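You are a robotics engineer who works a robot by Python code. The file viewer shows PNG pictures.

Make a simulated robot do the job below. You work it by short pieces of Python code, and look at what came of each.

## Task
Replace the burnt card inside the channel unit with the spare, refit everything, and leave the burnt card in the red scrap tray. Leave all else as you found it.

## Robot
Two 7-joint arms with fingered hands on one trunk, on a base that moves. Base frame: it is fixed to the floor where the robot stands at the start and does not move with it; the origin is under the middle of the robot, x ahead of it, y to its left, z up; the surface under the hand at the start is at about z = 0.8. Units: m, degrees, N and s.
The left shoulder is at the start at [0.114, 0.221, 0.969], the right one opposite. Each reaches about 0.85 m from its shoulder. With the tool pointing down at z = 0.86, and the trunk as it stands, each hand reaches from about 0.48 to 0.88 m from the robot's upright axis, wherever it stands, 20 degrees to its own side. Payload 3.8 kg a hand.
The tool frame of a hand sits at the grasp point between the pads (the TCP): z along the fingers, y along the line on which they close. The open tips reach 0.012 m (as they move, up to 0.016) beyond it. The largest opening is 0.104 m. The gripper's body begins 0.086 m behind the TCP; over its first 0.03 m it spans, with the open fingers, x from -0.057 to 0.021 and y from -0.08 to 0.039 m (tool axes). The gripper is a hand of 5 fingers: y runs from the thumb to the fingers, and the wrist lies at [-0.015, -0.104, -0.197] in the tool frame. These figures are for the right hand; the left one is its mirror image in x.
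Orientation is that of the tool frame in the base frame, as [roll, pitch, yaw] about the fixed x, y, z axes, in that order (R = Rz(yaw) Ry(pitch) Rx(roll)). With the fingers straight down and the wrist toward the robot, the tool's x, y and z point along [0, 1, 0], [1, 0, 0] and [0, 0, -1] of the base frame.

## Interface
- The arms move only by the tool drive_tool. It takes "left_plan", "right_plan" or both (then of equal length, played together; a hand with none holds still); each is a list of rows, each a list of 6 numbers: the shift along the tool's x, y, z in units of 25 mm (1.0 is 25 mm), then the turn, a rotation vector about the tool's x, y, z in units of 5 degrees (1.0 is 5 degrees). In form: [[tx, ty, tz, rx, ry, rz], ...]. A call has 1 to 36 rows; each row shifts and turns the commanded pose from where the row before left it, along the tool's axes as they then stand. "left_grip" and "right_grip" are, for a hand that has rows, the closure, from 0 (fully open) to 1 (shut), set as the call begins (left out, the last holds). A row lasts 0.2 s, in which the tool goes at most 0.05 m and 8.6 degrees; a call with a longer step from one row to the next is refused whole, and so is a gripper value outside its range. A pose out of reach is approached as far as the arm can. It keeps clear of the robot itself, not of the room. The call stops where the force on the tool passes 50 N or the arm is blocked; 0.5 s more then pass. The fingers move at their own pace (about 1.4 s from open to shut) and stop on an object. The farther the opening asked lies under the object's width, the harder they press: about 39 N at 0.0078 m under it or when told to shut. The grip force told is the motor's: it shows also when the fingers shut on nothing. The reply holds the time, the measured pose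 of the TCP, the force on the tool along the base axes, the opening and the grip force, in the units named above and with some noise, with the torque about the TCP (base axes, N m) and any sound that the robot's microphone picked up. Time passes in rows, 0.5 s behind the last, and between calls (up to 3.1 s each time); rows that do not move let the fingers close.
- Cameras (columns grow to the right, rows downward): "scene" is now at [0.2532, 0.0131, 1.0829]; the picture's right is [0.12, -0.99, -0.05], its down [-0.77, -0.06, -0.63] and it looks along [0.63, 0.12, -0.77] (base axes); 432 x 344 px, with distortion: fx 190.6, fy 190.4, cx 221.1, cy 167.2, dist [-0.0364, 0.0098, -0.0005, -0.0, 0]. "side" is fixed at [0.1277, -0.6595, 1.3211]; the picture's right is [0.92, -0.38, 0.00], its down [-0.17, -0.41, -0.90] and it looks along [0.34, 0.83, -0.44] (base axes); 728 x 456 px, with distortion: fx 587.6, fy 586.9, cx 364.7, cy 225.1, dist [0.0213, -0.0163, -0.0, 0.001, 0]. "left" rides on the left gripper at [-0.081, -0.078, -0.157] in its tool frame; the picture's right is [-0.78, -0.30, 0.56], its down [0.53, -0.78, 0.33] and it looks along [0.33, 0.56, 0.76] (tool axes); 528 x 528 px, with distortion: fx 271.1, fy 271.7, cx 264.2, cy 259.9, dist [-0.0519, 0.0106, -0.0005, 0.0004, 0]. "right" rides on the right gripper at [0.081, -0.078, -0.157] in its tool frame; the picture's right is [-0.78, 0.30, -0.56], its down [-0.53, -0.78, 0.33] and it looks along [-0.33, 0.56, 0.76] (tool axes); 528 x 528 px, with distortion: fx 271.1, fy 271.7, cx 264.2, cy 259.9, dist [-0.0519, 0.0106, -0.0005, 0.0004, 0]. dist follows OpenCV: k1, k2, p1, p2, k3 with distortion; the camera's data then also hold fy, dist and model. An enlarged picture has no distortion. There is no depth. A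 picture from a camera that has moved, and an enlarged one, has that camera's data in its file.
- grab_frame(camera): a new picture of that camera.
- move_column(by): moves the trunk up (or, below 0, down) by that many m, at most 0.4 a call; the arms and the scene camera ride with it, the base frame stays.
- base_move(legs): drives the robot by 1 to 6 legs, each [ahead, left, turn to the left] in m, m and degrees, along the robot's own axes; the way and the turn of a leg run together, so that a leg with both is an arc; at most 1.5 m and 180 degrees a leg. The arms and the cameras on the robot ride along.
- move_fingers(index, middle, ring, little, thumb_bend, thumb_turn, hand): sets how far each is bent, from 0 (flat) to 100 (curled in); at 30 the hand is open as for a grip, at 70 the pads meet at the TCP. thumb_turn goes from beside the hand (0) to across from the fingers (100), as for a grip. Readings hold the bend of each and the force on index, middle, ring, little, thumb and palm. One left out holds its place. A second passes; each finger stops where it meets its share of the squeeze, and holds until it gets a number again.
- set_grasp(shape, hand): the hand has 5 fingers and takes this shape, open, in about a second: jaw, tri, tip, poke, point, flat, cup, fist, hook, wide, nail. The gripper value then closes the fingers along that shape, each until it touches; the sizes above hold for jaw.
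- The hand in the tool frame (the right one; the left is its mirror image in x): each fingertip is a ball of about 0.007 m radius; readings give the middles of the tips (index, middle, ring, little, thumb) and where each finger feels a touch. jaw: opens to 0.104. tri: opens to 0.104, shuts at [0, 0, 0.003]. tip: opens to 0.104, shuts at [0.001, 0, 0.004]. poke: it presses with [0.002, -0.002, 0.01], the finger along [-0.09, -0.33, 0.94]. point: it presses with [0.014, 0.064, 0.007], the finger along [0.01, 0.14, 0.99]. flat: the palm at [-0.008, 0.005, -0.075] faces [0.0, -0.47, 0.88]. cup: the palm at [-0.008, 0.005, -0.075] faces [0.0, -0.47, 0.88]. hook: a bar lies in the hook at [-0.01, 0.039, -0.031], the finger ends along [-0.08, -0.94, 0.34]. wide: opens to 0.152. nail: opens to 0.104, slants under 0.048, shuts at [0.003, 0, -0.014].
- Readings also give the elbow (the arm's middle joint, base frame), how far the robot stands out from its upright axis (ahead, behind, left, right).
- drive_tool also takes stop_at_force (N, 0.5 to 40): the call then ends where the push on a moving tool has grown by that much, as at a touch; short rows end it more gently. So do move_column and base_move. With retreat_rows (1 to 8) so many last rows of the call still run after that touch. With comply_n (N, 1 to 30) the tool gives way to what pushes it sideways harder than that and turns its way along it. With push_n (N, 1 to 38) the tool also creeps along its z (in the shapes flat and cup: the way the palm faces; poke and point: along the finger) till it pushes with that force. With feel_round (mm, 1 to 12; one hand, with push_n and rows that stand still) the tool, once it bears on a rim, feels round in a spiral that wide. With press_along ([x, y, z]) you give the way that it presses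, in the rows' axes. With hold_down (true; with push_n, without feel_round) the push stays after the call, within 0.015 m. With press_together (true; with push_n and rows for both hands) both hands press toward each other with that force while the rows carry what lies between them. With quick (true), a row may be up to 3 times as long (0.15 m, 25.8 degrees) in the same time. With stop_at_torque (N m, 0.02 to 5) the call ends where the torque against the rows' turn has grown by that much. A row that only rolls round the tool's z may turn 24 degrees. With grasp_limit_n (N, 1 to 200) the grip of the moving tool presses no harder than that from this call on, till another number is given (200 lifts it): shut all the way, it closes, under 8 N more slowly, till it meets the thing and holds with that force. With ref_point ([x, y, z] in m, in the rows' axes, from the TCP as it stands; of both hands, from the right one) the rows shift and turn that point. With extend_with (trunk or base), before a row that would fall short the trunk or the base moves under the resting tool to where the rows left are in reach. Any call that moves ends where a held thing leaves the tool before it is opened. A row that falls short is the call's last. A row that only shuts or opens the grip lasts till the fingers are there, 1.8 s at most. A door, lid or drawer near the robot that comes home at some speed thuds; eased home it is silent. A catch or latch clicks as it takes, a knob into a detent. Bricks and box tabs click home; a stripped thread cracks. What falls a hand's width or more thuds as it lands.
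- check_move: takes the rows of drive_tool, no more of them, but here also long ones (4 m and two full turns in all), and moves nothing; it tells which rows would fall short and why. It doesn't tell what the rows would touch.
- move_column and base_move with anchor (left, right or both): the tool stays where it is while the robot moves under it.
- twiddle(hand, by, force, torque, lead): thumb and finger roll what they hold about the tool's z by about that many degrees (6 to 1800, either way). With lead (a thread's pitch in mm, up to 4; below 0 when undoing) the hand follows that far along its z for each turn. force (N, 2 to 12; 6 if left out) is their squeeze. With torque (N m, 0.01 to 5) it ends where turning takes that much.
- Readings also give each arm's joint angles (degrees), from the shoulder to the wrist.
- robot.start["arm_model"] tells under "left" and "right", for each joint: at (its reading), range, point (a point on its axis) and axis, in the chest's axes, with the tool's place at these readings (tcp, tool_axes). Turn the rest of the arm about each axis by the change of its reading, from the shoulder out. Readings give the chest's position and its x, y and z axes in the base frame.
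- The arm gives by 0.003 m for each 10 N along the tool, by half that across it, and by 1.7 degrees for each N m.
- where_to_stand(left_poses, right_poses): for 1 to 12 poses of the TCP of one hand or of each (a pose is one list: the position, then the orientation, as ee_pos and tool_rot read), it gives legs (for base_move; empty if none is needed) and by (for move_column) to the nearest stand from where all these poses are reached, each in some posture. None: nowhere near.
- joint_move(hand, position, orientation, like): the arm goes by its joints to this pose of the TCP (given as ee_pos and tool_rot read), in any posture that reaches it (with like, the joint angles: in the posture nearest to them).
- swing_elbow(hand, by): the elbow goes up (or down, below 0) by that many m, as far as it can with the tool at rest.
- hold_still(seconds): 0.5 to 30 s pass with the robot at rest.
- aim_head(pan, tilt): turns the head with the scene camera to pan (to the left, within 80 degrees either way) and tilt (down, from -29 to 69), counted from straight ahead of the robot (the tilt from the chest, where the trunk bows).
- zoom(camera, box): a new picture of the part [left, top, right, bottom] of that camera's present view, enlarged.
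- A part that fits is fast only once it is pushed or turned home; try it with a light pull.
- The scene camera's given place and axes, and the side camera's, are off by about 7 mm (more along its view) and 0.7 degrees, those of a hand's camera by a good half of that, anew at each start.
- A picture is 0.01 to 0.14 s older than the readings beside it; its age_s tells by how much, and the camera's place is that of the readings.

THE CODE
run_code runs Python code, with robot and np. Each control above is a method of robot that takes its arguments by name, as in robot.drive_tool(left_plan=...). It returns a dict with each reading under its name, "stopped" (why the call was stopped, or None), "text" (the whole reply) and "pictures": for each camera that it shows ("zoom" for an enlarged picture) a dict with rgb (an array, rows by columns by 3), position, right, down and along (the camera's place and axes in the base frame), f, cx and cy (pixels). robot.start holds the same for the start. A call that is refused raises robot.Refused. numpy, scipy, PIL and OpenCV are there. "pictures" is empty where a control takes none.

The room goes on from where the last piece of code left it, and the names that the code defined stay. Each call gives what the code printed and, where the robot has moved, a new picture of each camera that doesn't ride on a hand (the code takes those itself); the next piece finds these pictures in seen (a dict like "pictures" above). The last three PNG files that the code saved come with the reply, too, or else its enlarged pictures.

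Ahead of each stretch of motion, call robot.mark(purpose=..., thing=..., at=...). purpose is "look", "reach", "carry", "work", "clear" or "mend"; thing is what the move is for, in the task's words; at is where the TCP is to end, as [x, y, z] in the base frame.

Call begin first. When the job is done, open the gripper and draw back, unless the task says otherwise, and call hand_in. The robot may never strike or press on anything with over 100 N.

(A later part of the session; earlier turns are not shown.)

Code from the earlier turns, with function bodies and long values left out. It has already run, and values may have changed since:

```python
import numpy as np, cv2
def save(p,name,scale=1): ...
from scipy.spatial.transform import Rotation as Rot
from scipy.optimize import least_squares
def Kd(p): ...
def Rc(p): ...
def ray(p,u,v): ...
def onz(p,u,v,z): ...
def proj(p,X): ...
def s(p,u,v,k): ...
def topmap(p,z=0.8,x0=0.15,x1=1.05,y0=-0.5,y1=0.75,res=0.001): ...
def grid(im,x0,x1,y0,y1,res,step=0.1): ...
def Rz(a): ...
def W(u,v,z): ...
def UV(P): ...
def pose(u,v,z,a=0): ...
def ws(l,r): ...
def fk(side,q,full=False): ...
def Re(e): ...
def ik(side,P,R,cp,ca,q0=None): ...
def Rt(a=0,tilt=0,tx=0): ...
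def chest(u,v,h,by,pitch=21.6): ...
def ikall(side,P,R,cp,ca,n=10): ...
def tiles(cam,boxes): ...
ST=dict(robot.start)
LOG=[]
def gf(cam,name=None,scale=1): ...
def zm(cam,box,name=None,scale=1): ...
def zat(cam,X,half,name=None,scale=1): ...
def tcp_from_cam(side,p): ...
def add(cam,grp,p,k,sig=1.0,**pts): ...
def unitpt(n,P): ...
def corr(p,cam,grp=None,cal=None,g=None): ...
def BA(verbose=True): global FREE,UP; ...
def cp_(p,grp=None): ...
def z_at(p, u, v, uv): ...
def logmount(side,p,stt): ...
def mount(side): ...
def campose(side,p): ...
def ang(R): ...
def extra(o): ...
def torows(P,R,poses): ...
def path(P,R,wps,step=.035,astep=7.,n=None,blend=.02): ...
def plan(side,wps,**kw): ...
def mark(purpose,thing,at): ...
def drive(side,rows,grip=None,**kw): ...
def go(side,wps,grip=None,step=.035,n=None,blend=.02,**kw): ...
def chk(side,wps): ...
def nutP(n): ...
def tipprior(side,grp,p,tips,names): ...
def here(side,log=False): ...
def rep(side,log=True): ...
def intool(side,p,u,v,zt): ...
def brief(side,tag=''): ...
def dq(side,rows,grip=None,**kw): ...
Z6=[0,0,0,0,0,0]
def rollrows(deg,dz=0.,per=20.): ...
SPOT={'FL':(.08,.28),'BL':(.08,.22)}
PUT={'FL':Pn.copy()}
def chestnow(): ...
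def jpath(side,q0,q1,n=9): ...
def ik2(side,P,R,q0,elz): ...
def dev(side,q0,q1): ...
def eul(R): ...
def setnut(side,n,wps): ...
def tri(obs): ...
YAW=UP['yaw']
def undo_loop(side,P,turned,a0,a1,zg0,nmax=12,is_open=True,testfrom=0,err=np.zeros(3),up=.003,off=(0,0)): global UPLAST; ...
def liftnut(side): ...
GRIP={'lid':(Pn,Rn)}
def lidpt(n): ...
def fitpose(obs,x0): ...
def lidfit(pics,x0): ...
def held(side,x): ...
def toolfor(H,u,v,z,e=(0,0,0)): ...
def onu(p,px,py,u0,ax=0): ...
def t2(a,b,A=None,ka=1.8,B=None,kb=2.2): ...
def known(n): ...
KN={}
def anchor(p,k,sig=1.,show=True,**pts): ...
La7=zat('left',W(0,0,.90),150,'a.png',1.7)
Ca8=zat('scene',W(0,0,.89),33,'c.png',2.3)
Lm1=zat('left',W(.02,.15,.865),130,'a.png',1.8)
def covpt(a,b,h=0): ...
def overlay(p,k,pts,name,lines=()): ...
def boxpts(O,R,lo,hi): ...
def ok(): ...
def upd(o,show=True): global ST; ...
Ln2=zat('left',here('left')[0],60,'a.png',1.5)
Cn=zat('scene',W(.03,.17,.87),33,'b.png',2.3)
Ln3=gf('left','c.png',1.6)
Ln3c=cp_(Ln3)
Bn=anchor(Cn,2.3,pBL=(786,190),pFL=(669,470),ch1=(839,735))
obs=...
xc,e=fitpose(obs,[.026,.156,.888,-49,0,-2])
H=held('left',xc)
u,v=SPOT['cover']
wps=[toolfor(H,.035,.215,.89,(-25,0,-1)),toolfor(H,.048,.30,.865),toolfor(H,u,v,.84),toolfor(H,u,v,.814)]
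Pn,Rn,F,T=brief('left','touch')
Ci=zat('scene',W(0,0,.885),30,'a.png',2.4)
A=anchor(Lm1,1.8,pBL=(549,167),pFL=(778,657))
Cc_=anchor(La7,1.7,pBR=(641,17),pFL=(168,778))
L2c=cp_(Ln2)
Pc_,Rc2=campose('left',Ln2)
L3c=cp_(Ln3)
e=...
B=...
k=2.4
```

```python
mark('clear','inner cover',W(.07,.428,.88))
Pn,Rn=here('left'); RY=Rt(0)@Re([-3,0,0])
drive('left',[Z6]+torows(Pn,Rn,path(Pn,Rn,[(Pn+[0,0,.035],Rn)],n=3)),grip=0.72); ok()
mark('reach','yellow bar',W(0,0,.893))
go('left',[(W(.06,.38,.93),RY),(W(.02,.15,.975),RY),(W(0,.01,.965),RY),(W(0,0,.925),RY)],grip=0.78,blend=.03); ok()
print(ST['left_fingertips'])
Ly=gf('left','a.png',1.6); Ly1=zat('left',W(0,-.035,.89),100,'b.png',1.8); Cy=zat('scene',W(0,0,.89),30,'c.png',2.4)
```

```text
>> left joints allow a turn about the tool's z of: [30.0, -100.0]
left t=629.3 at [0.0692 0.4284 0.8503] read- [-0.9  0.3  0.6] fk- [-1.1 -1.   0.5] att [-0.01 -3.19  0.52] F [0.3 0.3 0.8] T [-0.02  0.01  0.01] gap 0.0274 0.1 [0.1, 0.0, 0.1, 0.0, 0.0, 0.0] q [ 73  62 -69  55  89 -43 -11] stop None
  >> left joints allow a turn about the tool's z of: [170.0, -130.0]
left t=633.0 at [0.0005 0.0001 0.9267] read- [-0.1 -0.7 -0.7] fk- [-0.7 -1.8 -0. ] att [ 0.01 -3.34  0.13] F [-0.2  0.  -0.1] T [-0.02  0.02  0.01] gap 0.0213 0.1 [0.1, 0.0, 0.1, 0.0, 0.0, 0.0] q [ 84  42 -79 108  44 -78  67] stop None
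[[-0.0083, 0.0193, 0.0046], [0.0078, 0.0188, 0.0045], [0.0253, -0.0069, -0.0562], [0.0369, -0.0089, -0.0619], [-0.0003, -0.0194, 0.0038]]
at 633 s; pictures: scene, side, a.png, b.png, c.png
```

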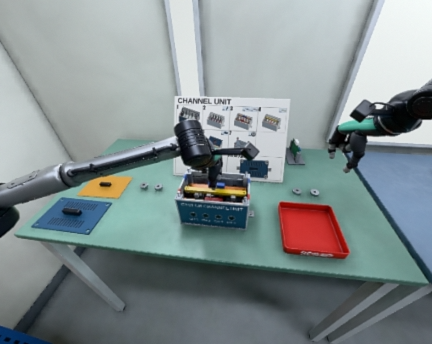

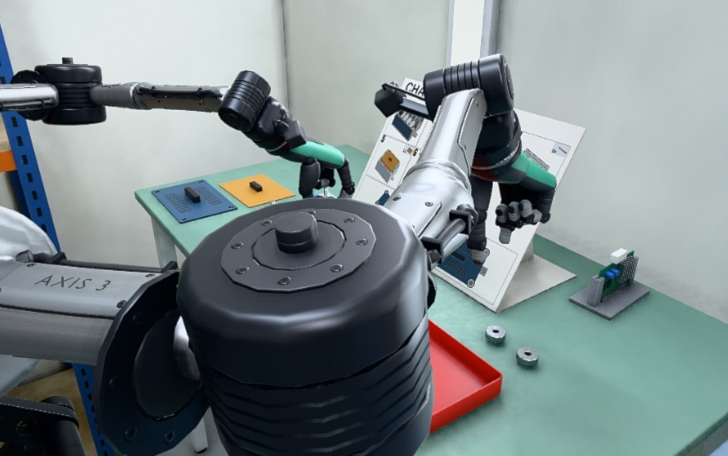

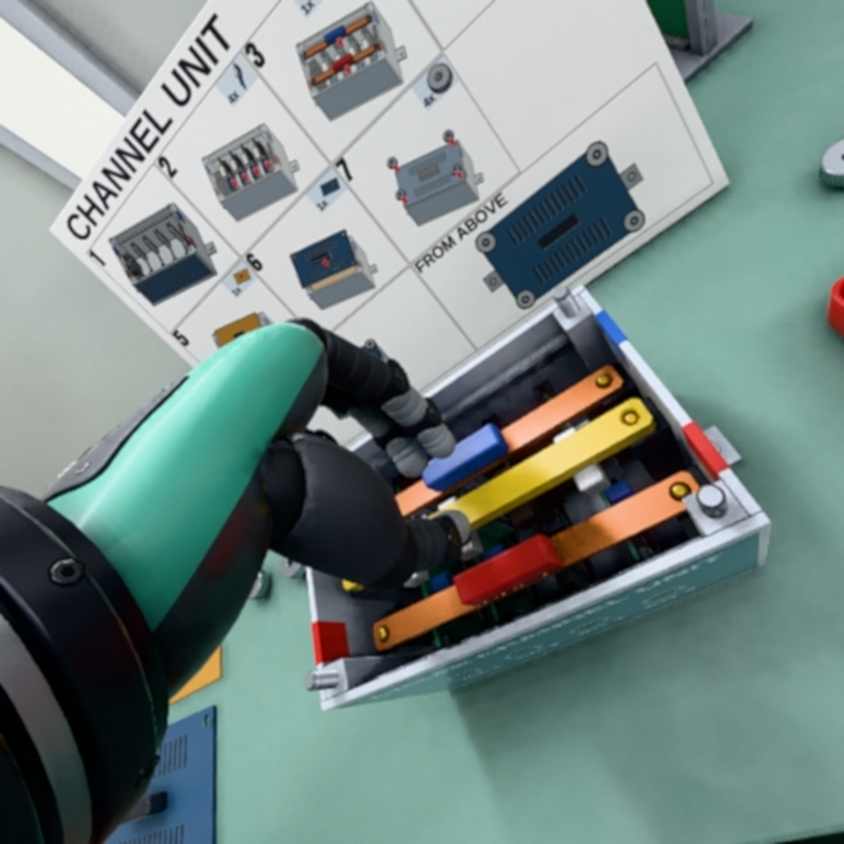

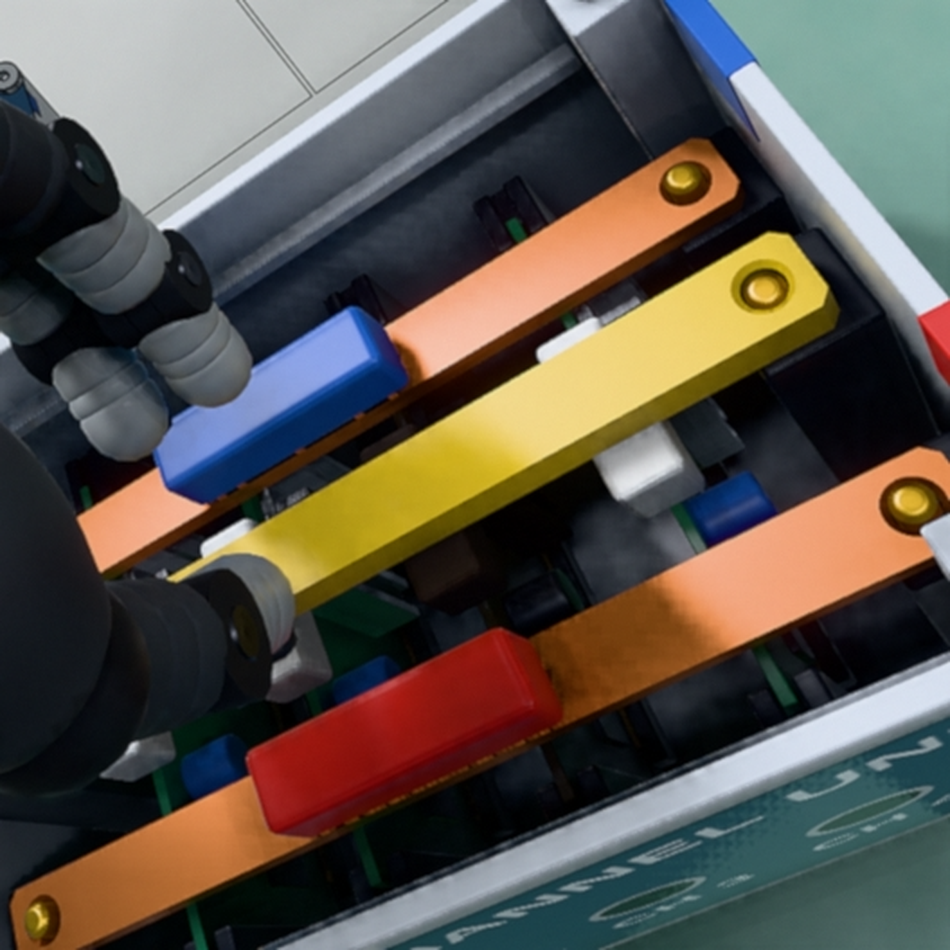

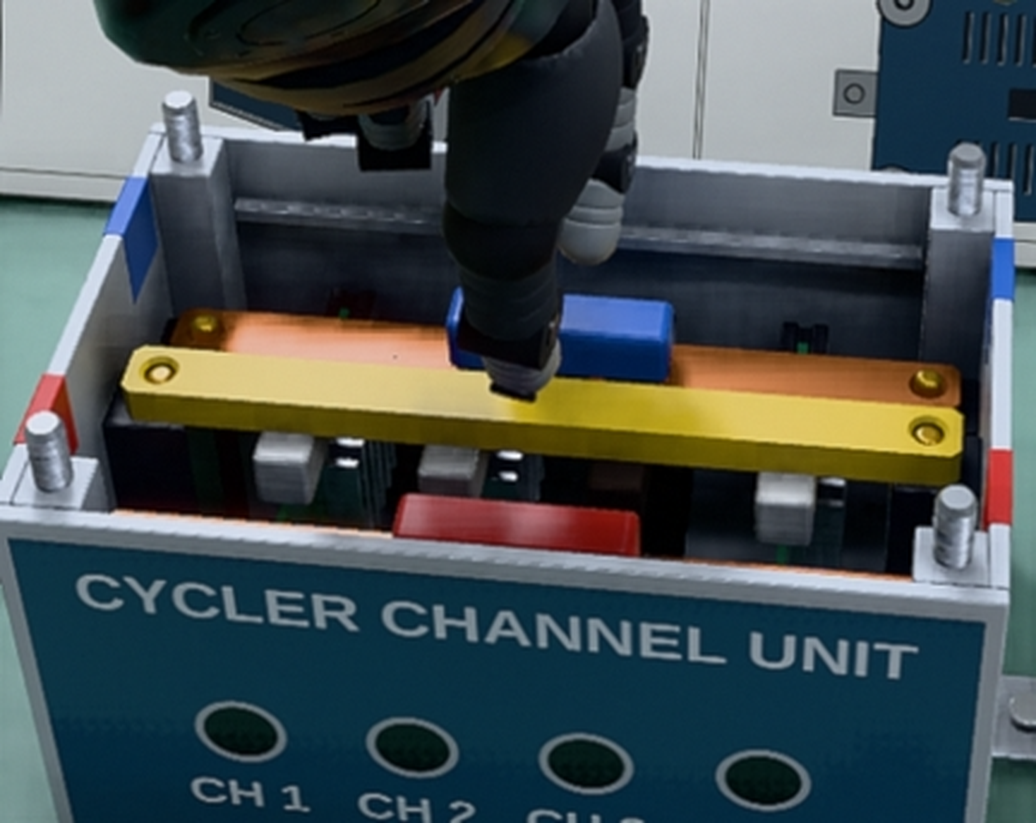

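```python
A=anchor(Ly,1.6,sig=.6,pBR=(562,293),pFR=(711,497),pFL=(311,680)); A1=dict(Ly1); A1.update({k:A[k] for k in('position','right','down','along')})
B=anchor(Cy,2.4,pBL=(178,100),pBR=(967,153),pFL=(42,423),pFR=(958,499),ch1=(240,731),ch2=(412,747),ch3=(586,763),ch4=(763,780),show=False)
print('Y hole top',onu(B,928/2.4,431/2.4,0),onu(B,159/2.4,370/2.4,0),onu(A1,762/1.8,287/1.8,0),t2((762,287),(928,431),A1,1.8,B,2.4))
zt=.8945
for nm,a in (('far edge',(600,330)),('far edge',(300,497)),('near edge',(600,432)),('near edge',(400,545)),('end',(793,238)),('end',(828,290))): print(nm,UV(onz(A1,a[0]/1.8,a[1]/1.8,zt)))
print('near bottom',onu(A1,600/1.8,453/1.8,-.007),onu(B,700/2.4,466/2.4,-.007),'near top',onu(B,700/2.4,431/2.4,-.007),'far top',onu(B,700/2.4,394/2.4,.007))
print('red pins',[UV(onz(A1,a[0]/1.8,a[1]/1.8,.876)) for a in((913,503),(40,917))],'blue pin',UV(onz(A1,686/1.8,181/1.8,.876)))
print('red edges',[UV(onz(A1,a[0]/1.8,a[1]/1.8,.875)) for a in((700,556),(750,635),(150,828),(150,912))])
print('red sleeve top',[UV(onz(A1,a[0]/1.8,a[1]/1.8,.8885)) for a in((502,629),(532,697),(247,753),(272,828))],'base',[UV(onz(A1,a[0]/1.8,a[1]/1.8,.875)) for a in((531,640),(563,718))])
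print('blue sleeve top',[UV(onz(A1,a[0]/1.8,a[1]/1.8,.8885)) for a in((354,308),(380,356),(155,462))],'base',[UV(onz(A1,a[0]/1.8,a[1]/1.8,.875)) for a in((409,385),(203,503))])
print('blue copper',t2((686,183),(928,383),A1,1.8,B,2.4),t2((741,187),(960,397),A1,1.8,B,2.4))
```

```text
anchor before [ 0.7 -2.2  0.8 -5.9  2.7 -3.4] after [-0.1  0.4  0.  -0.8  0.3  0.2] [ 1.3 -0.6 -0.4] [-0.07 -0.06  0.06]
Y hole top [ 0.     -0.0834  0.8939] [0.     0.0831 0.8941] [ 0.     -0.083   0.8946] (array([ 0.0007, -0.0831,  0.8934]), [0.1, 0.1])
far edge [ 0.0071 -0.06    0.8945]
far edge [ 0.008  -0.0024  0.8945]
near edge [-0.0077 -0.0523  0.8945]
near edge [-0.0083 -0.0159  0.8945]
end [ 0.0044 -0.0904  0.8945]
end [-0.0053 -0.0899  0.8945]
near bottom [-0.007  -0.0495  0.8857] [-0.007  -0.0358  0.8851] near top [-0.007  -0.0358  0.8956] far top [ 0.007  -0.0344  0.8926]
red pins [array([-0.0316, -0.0832,  0.876 ]), array([-0.0314,  0.0852,  0.876 ])] blue pin [ 0.033  -0.0833  0.876 ]
red edges [array([-0.0248, -0.0537,  0.875 ]), array([-0.0383, -0.0543,  0.875 ]), array([-0.0252,  0.0569,  0.875 ]), array([-0.0385,  0.0612,  0.875 ])]
red sleeve top [array([-0.0257, -0.0239,  0.8885]), array([-0.0366, -0.0238,  0.8885]), array([-0.0253,  0.0254,  0.8885]), array([-0.0378,  0.025 ,  0.8885])] base [array([-0.025 , -0.0238,  0.875 ]), array([-0.0379, -0.0232,  0.875 ])]
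blue sleeve top [array([ 0.0391, -0.0233,  0.8885]), array([ 0.0274, -0.0241,  0.8885]), array([0.0334, 0.0265, 0.8885])] base [array([ 0.0268, -0.0231,  0.875 ]), array([0.0277, 0.0259, 0.875 ])]
blue copper (array([ 0.0322, -0.0831,  0.8769]), [0.0, 0.0]) (array([ 0.0232, -0.0898,  0.8821]), [0.3, 0.3])
at 633 s; pictures: none, as the robot has not moved
```

```python
KN.update(yL=(0,.0833,.8935),yR=(0,-.0833,.8935),bL=(.032,.0833,.878),bR=(.032,-.0833,.878),rL=(-.032,.0833,.878),rR=(-.032,-.0833,.878))
GY=W(.0003,0,.8925)
go('left',[(GY+[0,0,.016],RY)],grip=0.82,n=4); ok(); print(ST['left_fingertips'])
Ly2=zat('left',W(0,0,.9),60,'a.png',1.5)
go('left',[(GY,RY)],n=7,stop_at_force=2.5); print(ST.get('left_touch'))
Ly3=zat('left',W(0,0,.89),60,'b.png',1.5); Cy=zat('scene',W(0,0,.89),29,'c.png',2.2)
```

```text
>> left joints allow a turn about the tool's z of: [170.0, -130.0]
left t=634.0 at [ 0.0011 -0.0007  0.9076] read- [-0.3 -0.4  0.8] fk- [-1.2 -1.1  0.8] att [-0.07 -2.76  0.14] F [ 0.5 -0.9 -0.5] T [-0.03  0.03 -0.01] gap 0.0184 0.0 [0.0, 0.0, 0.0, 0.0, 0.0, 0.0] q [ 82  42 -79 107  42 -76  67] stop None
[[-0.0083, 0.0165, 0.005], [0.0078, 0.016, 0.0041], [0.0253, -0.0069, -0.0562], [0.0369, -0.0089, -0.0619], [-0.0004, -0.0178, 0.0025]]
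  >> left_touch: [-, [0.0101, 0.0198, 0.0091], -, -, -] | left joints allow a turn about the tool's z of: [170.0, -130.0] | stopped in row 7 (left hand): the force on the tool changed by as much as was asked; the commanded pose now lies on the row's line, as far along as the tool got
left t=636.0 at [-0.0009  0.0002  0.8949] read- [-0.1 -0.7 -0.6] fk- [-0.1 -1.6  0.9] att [-0.11 -2.93  0.05] F [1.2 0.  1.2] T [ 0.02 -0.04 -0.02] gap 0.0185 0.0 [0.1, 2.1, 0.1, 0.0, 0.1, 0.0] q [ 80  42 -80 107  41 -75  68] stop stopped in row 7 (left hand): the force on the tool changed by as much as was asked; the commanded pose now lies on the row's line, as far along as the tool got
[None, [0.0101, 0.0198, 0.0091], None, None, None]
at 636 s; pictures: scene, side, a.png, b.png, c.png
```

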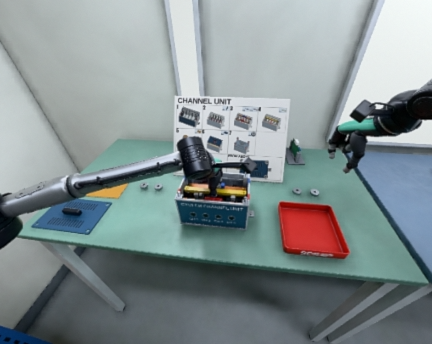

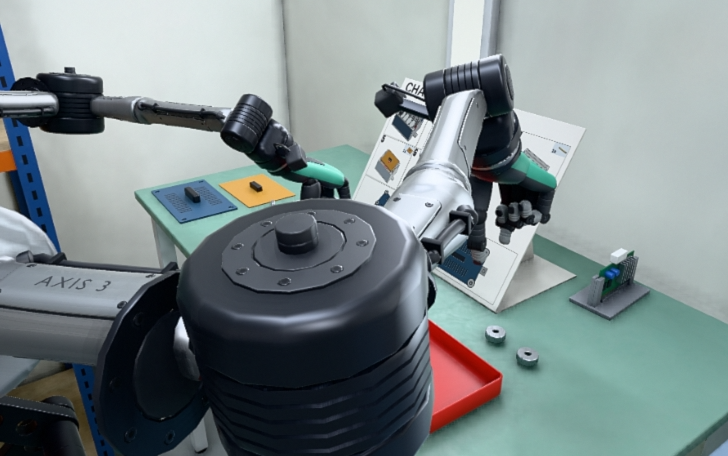

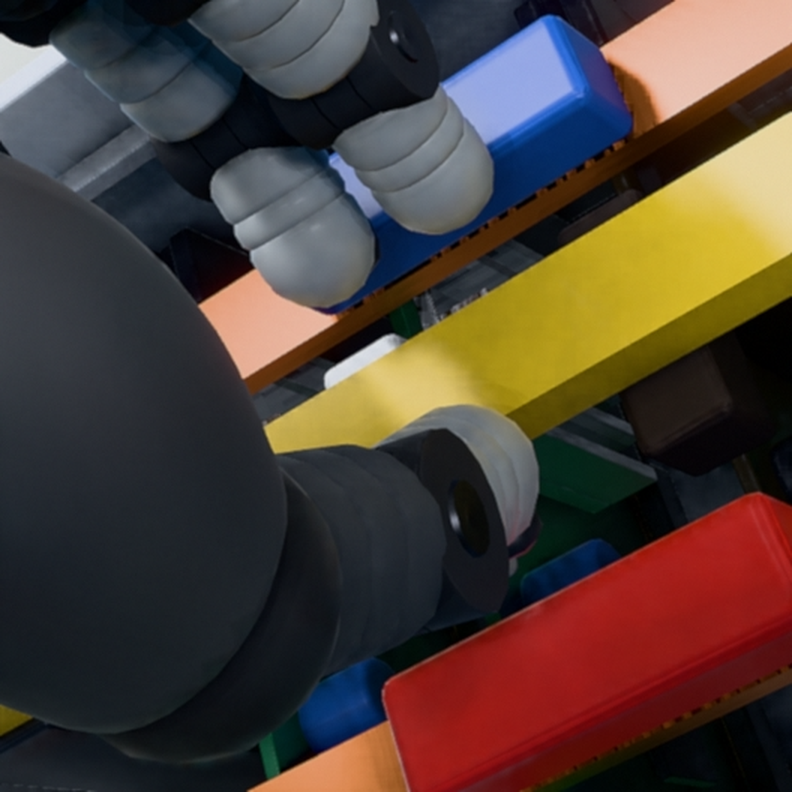

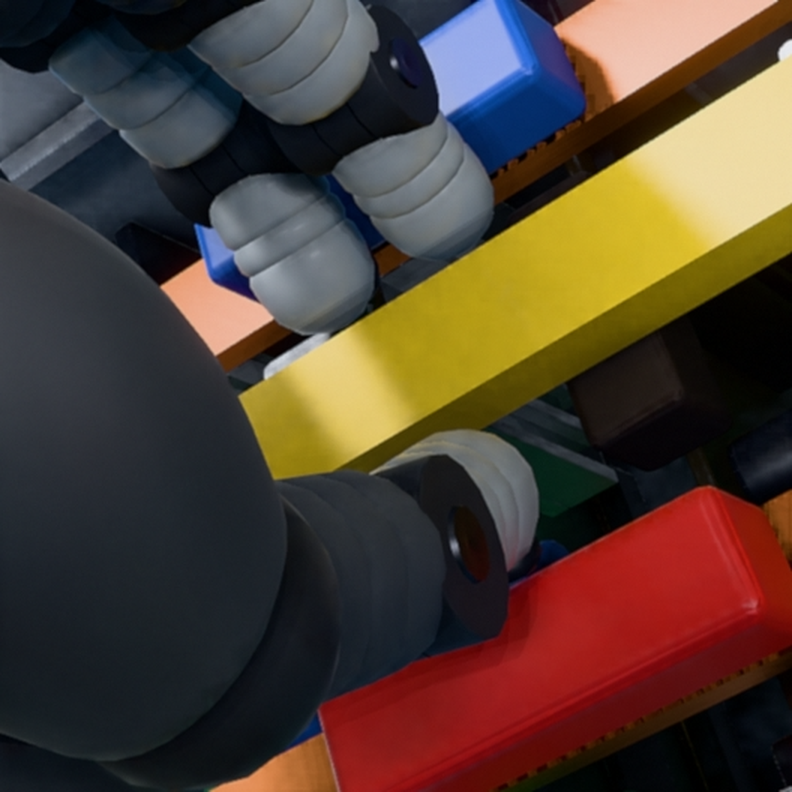

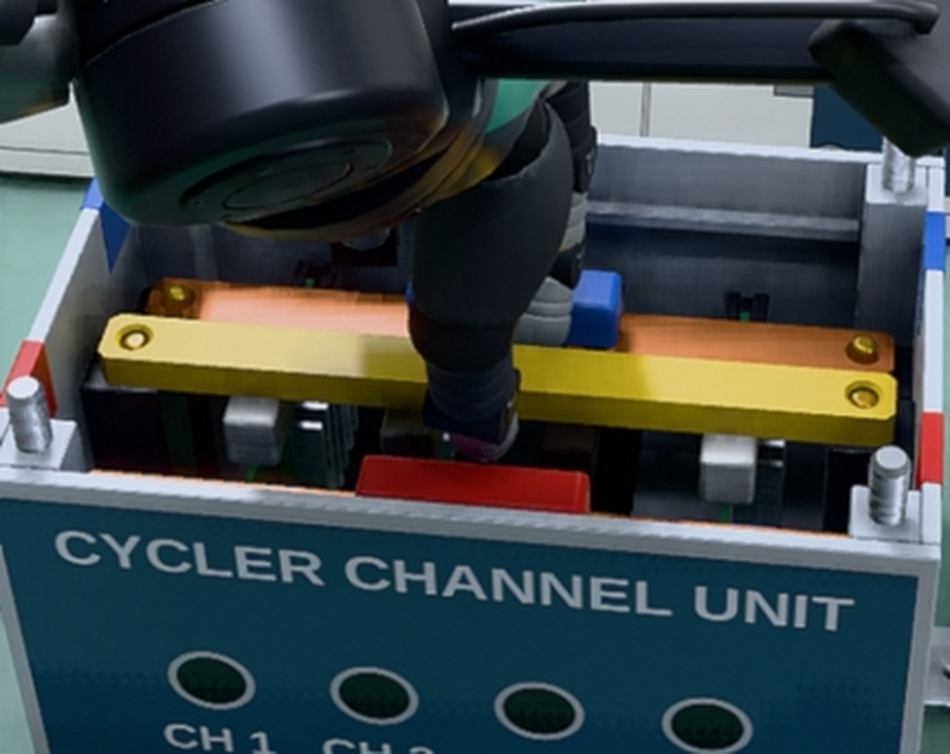

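```python
dq('left',[[-.02,.02,.045,0,0,0],Z6]); brief('left','deeper'); print(ST['left_finger forces'],ST.get('left_touch'))
dq('left',[Z6,Z6,Z6],grip=1.0,grasp_limit_n=13); Pn,Rn,F,T=brief('left','grip'); print(ST['left_finger forces'],ST['left_fingertips'],ST.get('left_touch')); GRIP['yellow']=(Pn,Rn)
Ly4=zat('left',W(0,0,.89),60,'a.png',1.5); Ly4f=gf('left')
```

```text
deeper t=636.6 [-0.001  -0.0004  0.8948] [-0.12 -2.91  0.05] F [-0.2 -0.6  0.5] Tz -0.01 gap 0.0191 0.1 0.1 [ 80  42 -80 107  41 -75  68] 
[0.1, 1.4, 0.0, 0.0, 0.1, 0.1] [None, [0.0097, 0.0228, 0.0066], None, None, None]
  >> heard: pop, pop
grip t=638.2 [ 0.0004 -0.0006  0.8933] [-0.1  -2.88  0.27] F [0.2 1.3 1.4] Tz 0.07 gap 0.012 7.8 11.3 [ 80  42 -80 107  40 -75  68] 
[7.8, 4.0, 0.1, 0.0, 11.3, 0.0] [[-0.009, 0.0126, 0.0042], [0.0093, 0.0116, 0.0031], [0.0247, -0.0056, -0.0627], [0.0358, -0.0064, -0.0694], [-0.0003, -0.0131, 0.0019]] [[-0.0127, 0.0126, 0.0104], [0.0088, 0.0072, 0.002], None, None, [0.0004, -0.0086, 0.0032]]
at 638 s; pictures: scene, side, a.png
```

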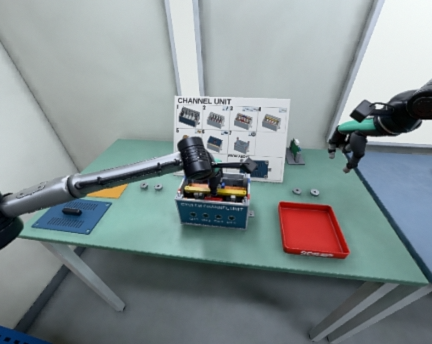

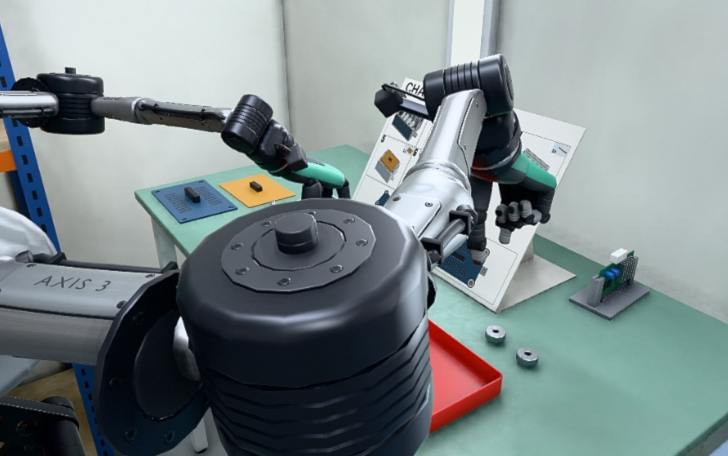

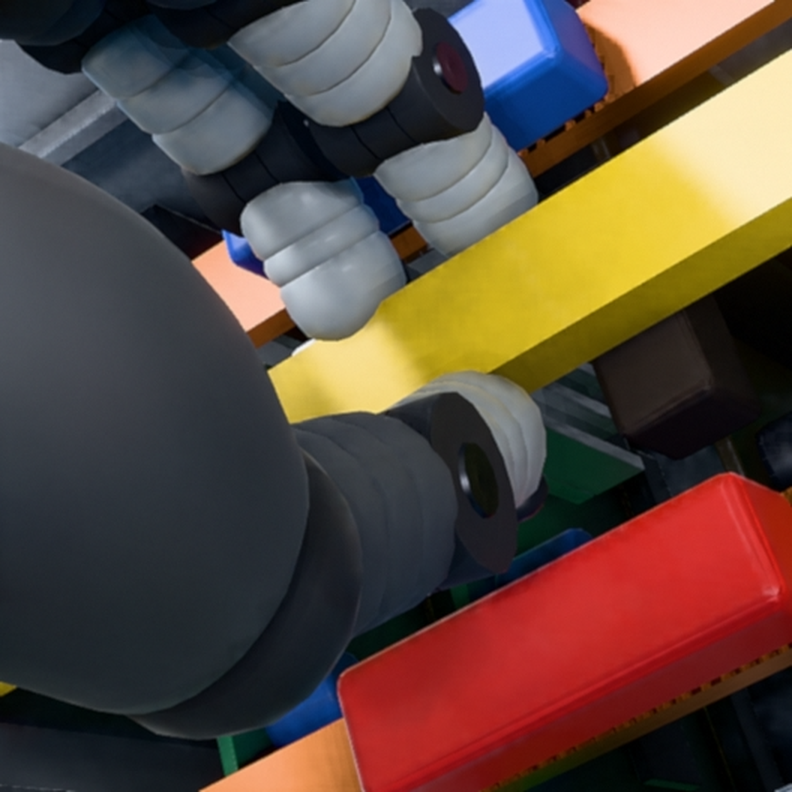

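```python
print(LOG[-1]['text'][-300:])
Cy2=zat('scene',W(0,0,.89),29,'a.png',2.2); save(Cy,'b.png',2.2); Ly5=zat('left',W(0,-.02,.89),135,'c.png',1.8)
```

```text
travel left (down, up): [-0.226, 0.231]
robot x, y, heading: [-0.1363, -0.0651, 12.5]
stands out: [0.642, 0.37, 0.462, 0.521]
chest position: [-0.126, -0.0698, 1.1532]
chest axes: [[0.9672, 0.212, -0.1402], [-0.2142, 0.9768, 0.0], [0.1369, 0.0301, 0.9901]]
head pan, tilt: [7.6, 29.1]
heard: pop, pop
at 638 s; pictures: a.png, b.png, c.png
```

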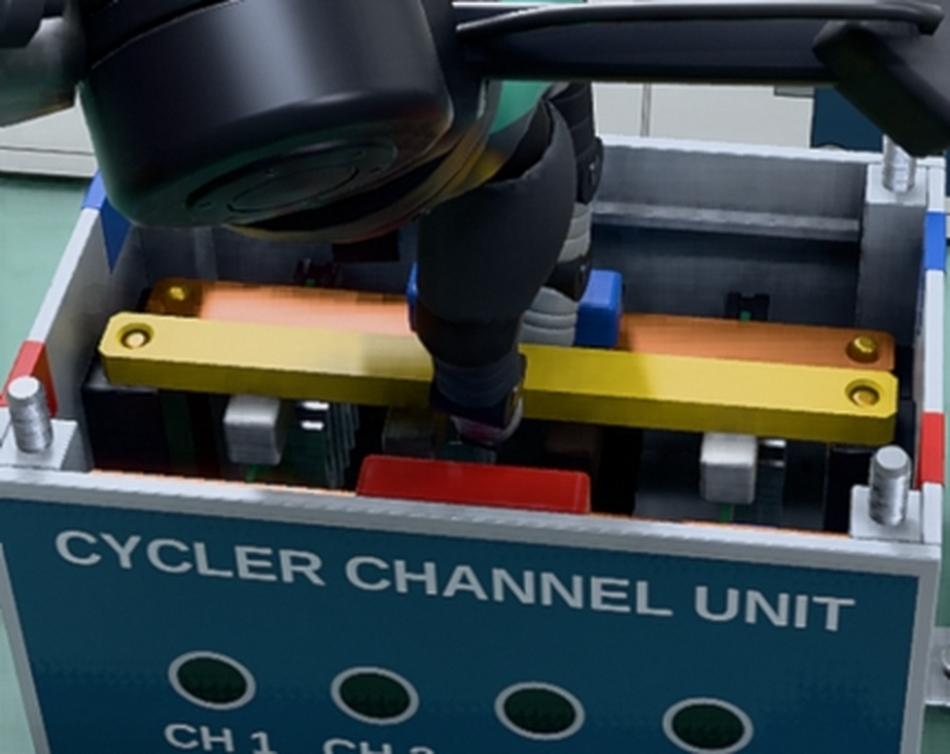

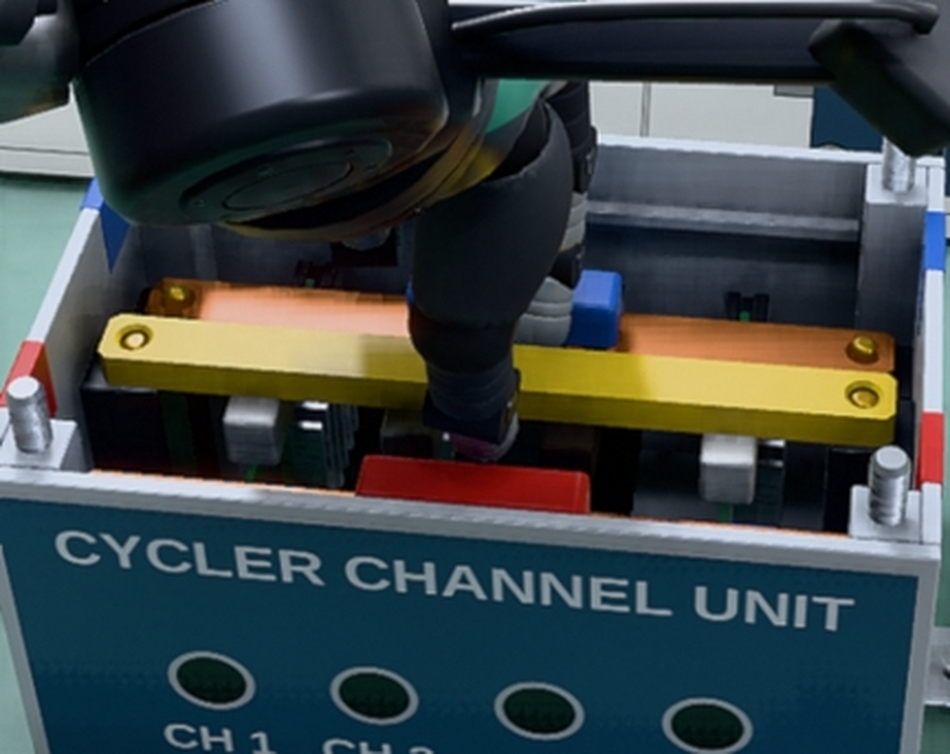

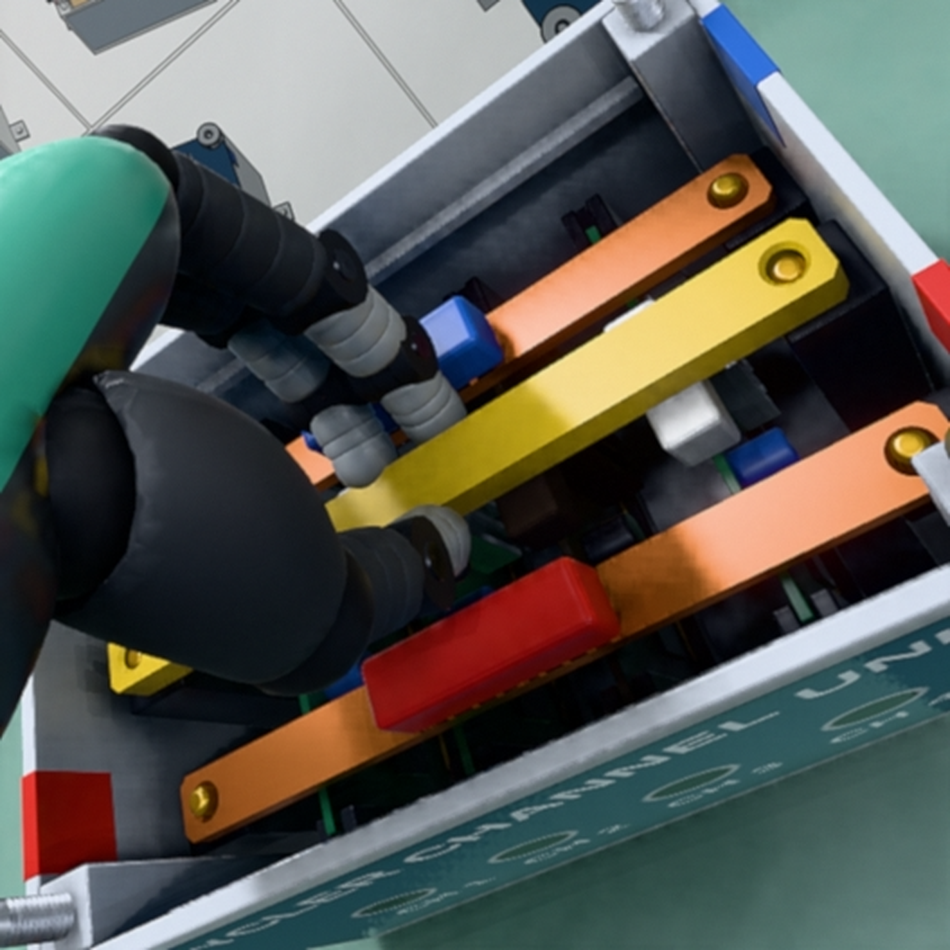

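```python
mark('carry','yellow bar',W(.078,.25,.822))
Pn,Rn=here('left')
rows=torows(Pn,Rn,[(Pn+[0,0,z],Rn) for z in (.0015,.003,.005,.008,.012,.016)])+[Z6,Z6]
dq('left',rows,stop_at_force=8); Pn,Rn,F,T=brief('left','lift'); print(ST['left_finger forces'],ST['left_fingertips'],ST.get('left_touch'))
Ly6=zat('left',W(0,0,.905),60,'a.png',1.5); Cy3=zat('scene',W(0,0,.895),29,'b.png',2.2); Ly7=zat('left',W(0,-.02,.905),135,'c.png',1.8)
```

```text
lift t=640.0 [ 0.0005 -0.0005  0.9104] [-0.11 -2.81  0.02] F [-0.  -0.5  1. ] Tz -0.03 gap 0.0111 5.7 10.2 [ 82  42 -78 107  42 -77  67] 
[5.7, 4.4, 0.0, 0.1, 10.2, 0.1] [[-0.0087, 0.0118, 0.0049], [0.0093, 0.0116, 0.0031], [0.0251, -0.0049, -0.0652], [0.0363, -0.0047, -0.0712], [0.0001, -0.012, 0.0018]] [[-0.009, 0.007, 0.0045], [0.0083, 0.0075, 0.0023], None, None, [0.0006, -0.0071, 0.0033]]
at 640 s; pictures: scene, side, a.png, b.png, c.png
```

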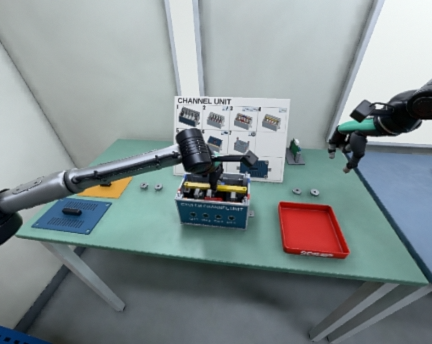

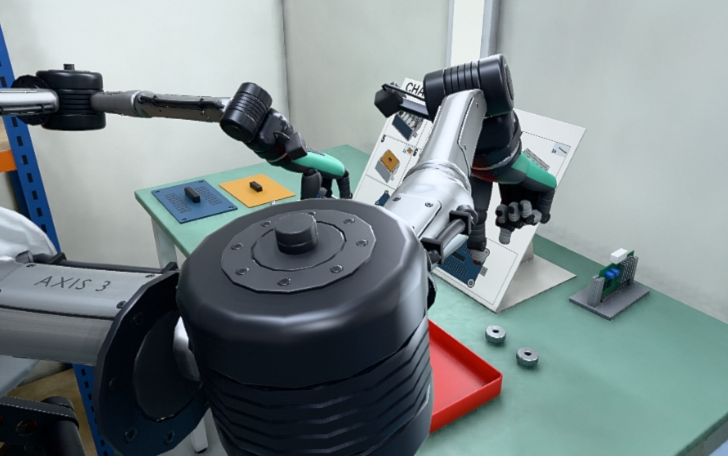

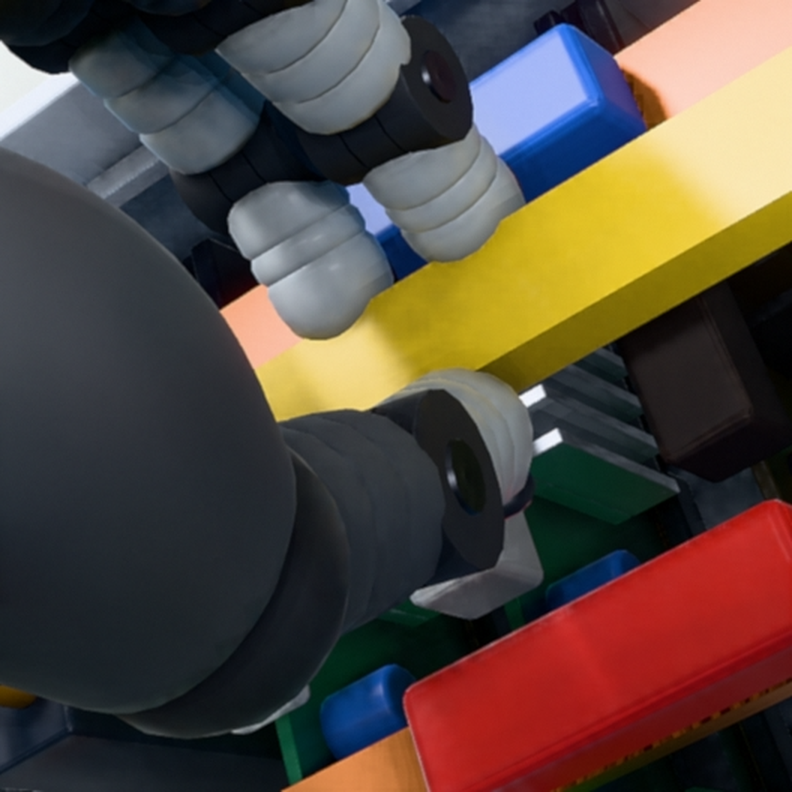

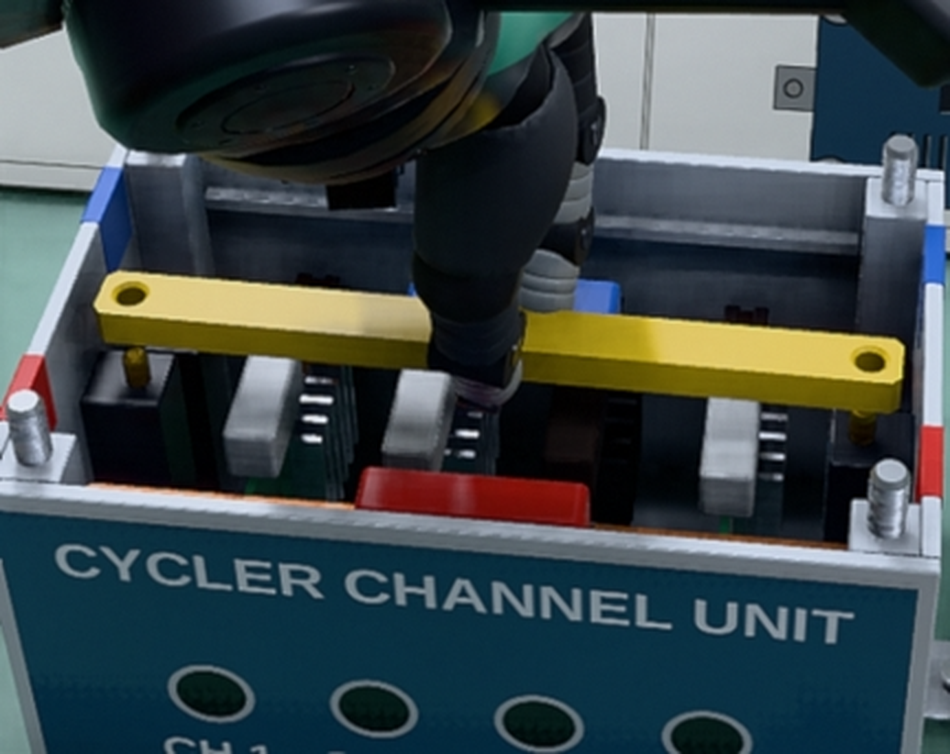

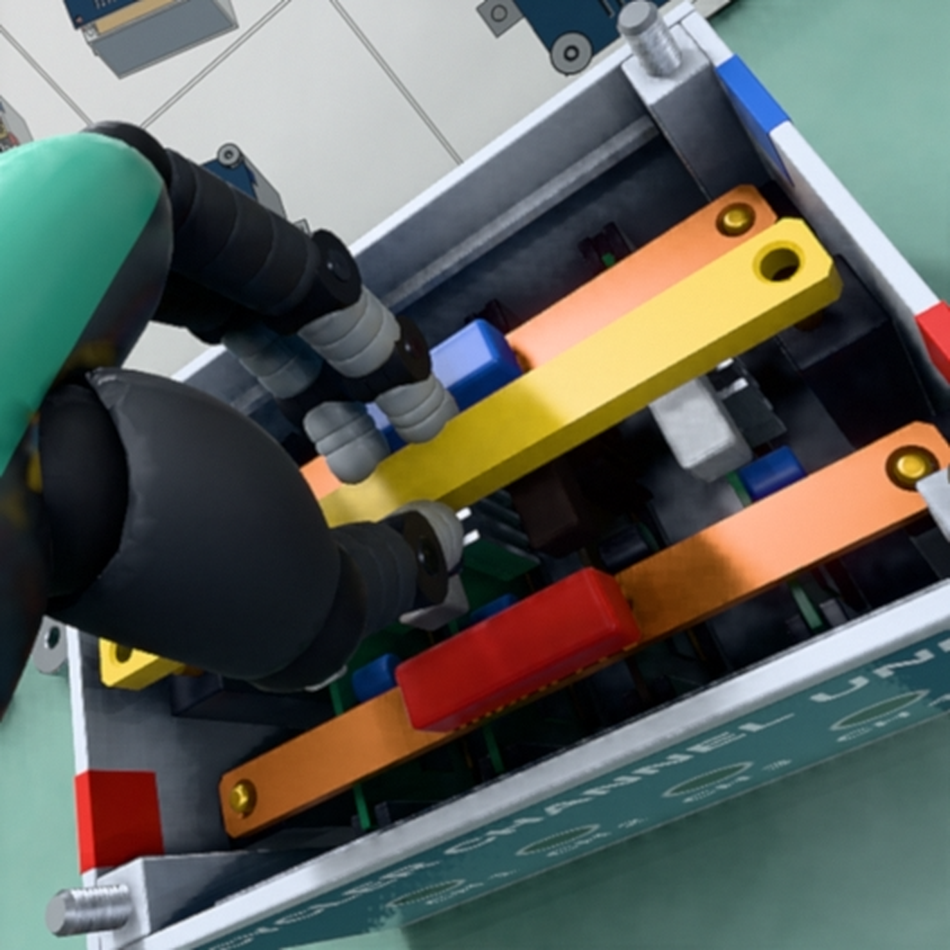

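```python
A=anchor(Ly7,1.8,pBR=(638,20),pFL=(60,911)); B=anchor(Cy3,2.2,pBR=(899,145),pFL=(21,400),pFR=(890,471),ch1=(211,693),ch2=(374,709),ch3=(538,723),show=False)
HL,HR=np.array([0,.0833,0]),np.array([0,-.0833,0])
def barfit(obs,x0,roll0=0.):
    def f(x):
        R=Rz(YAW)@Re(x[3:]); t=W(*x[:3])
        return np.r_[np.concatenate([proj(p,t+R@m)[0]-((np.array([u,v])+.5)/k-.5) for p,k,m,u,v in obs]),(x[4]-roll0)/3]
    r=least_squares(f,x0,x_scale=[.001]*3+[1]*3); return r.x,round(float(r.fun.std()),2)
xb,e=barfit([(A,1.8,HR,778,262),(B,2.2,HL,131,294),(B,2.2,HR,870,360),(A,1.8,np.array([-.0055,.09,0]),104,684)],[0,0,.911,0,0,0]); print(xb,e)
H=held('left',xb); print(H[0]); xb[4]=0; H=held('left',xb)
SPOT['yellow']=(.0783,.250); u,v=SPOT['yellow']
wps=[toolfor(H,0,0,.94),toolfor(H,0,.21,.938),toolfor(H,u-.01,v,.89),toolfor(H,u,v,.836)]
mark('carry','yellow bar',toolfor(H,u,v,.8235)[0])
go('left',wps,blend=.015,step=.022); ok()
Ly8=gf('left','a.png',1.6); Cy4=zat('scene',W(u,v,.82),29,'b.png',2.2)
```

```text
anchor before [ 0.4 -2.   2.9 -0.7] after [-0.5 -0.4  0.6  0.3] [ 0.3 -0.4 -0.1] [-0.1  -0.08  0.09]
[ 0.0014 -0.0011  0.9092  2.0134  0.9505  0.8021] 0.56
[-0.0006  0.0008  0.0012]
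  >> left_touch: [[-0.0085, 0.0068, 0.0043], [0.0096, 0.0068, 0.0035], -, -, [0.0, -0.0071, 0.0028]] | left joints allow a turn about the tool's z of: [70.0, -110.0]
left t=644.4 at [0.0783 0.2506 0.8369] read- [ 0.8 -0.3  0.2] fk- [-1.  -1.8 -0.1] att [-1.96 -2.98 -1.04] F [-1.  -1.  -1.2] T [-0.03  0.03  0.02] gap 0.0114 12.8 [6.5, 4.5, 0.0, 0.0, 11.4, 0.0] q [ 73  58 -75  80  63 -44  27] stop None
at 644 s; pictures: scene, side, a.png, b.png
```

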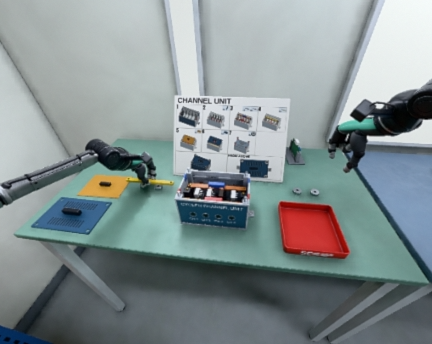

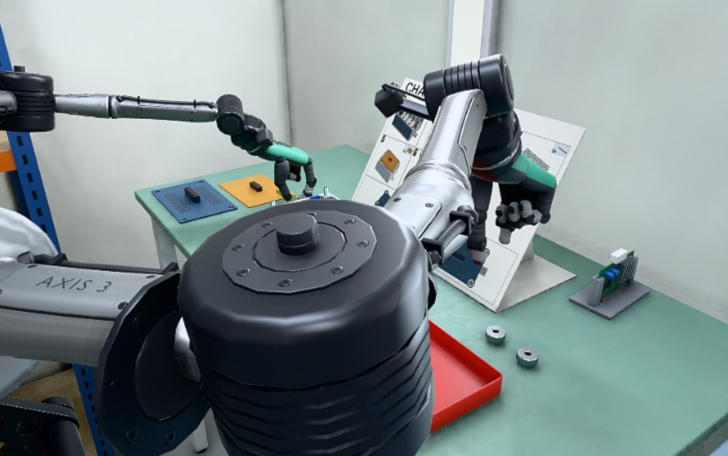

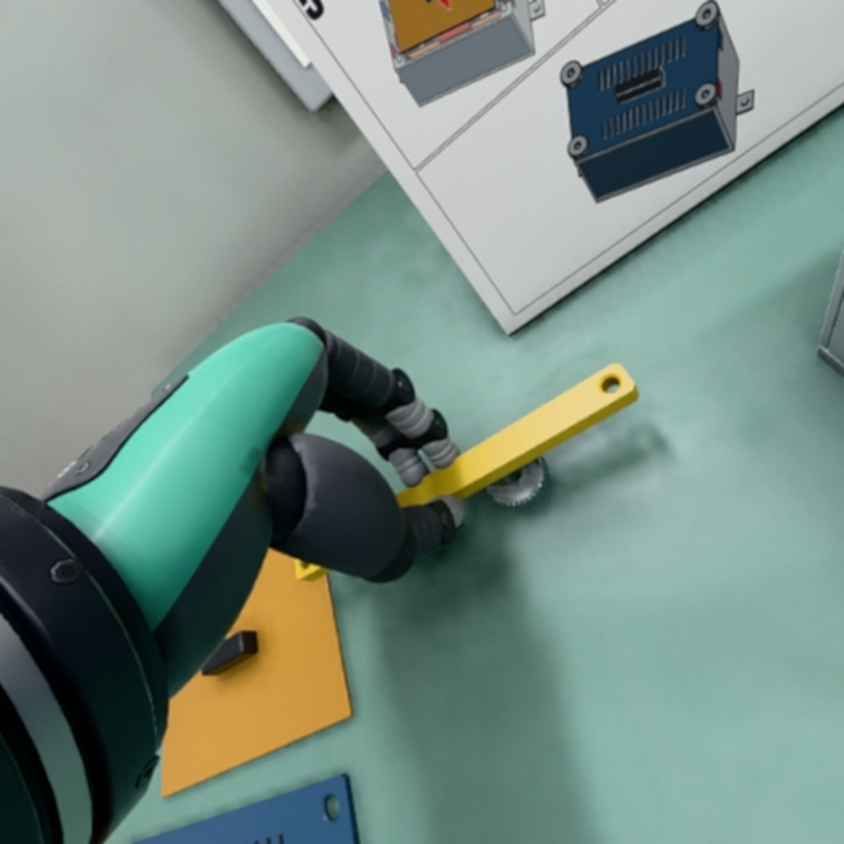

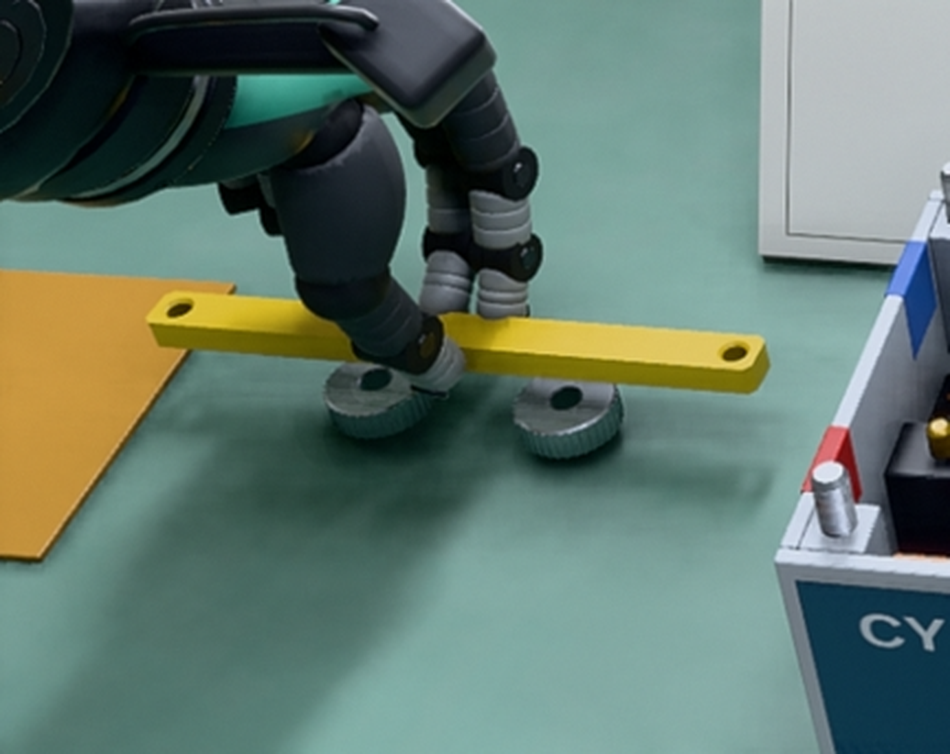

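```python
B=anchor(Cy4,2.2,pFL=(829,471),show=False); A=cp_(Ly8)
print('nuts',UV(onz(B,566/2.2,397/2.2,.8153)),UV(onz(B,375/2.2,379/2.2,.8153)))
xb,e=barfit([(A,1.6,HR,610,385),(B,2.2,HL,179,308),(B,2.2,HR,735,353)],[u,v,.836,0,0,0]); print(xb,e)
if abs(xb[0]-u)<.003 and abs(xb[1]-v)<.003:
    Pn,Rn=here('left')
    dq('left',torows(Pn,Rn,[(Pn-[0,0,z],Rn) for z in (.003,.006,.008,.010,.0115,.013,.0145,.016)]),stop_at_force=2.2); Pn,Rn,F,T=brief('left','touch'); PUT['yellow']=(Pn,Rn)
    Cy5=zat('scene',W(u,v,.82),29,'b.png',2.2); print(ST['left_finger forces'],ST.get('left_touch'))
```

```text
nuts [0.077  0.2222 0.8153] [0.0782 0.2796 0.8153]
[ 0.0783  0.2514  0.8366 -1.5596 -0.     -2.2022] 0.31
  >> stopped in row 8 (left hand): the force on the tool changed by as much as was asked; the commanded pose now lies on the row's line, as far along as the tool got
touch t=646.5 [0.0794 0.2507 0.8241] [-1.89 -3.07 -0.97] F [0.1 0.5 1. ] Tz 0.02 gap 0.0116 6.7 11.9 [ 72  58 -75  79  63 -42  27] stopped in row 8 (left hand): the force on the tool changed by as much as was asked; the commanded pose now lies on the row's line, as far along as the tool got
[6.7, 4.8, 0.0, 0.0, 11.9, 0.0] [[-0.0098, 0.0077, 0.0046], [0.0093, 0.0074, 0.002], None, None, [-0.0001, -0.0068, 0.0033]]
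at 647 s; pictures: scene, side, b.png
```

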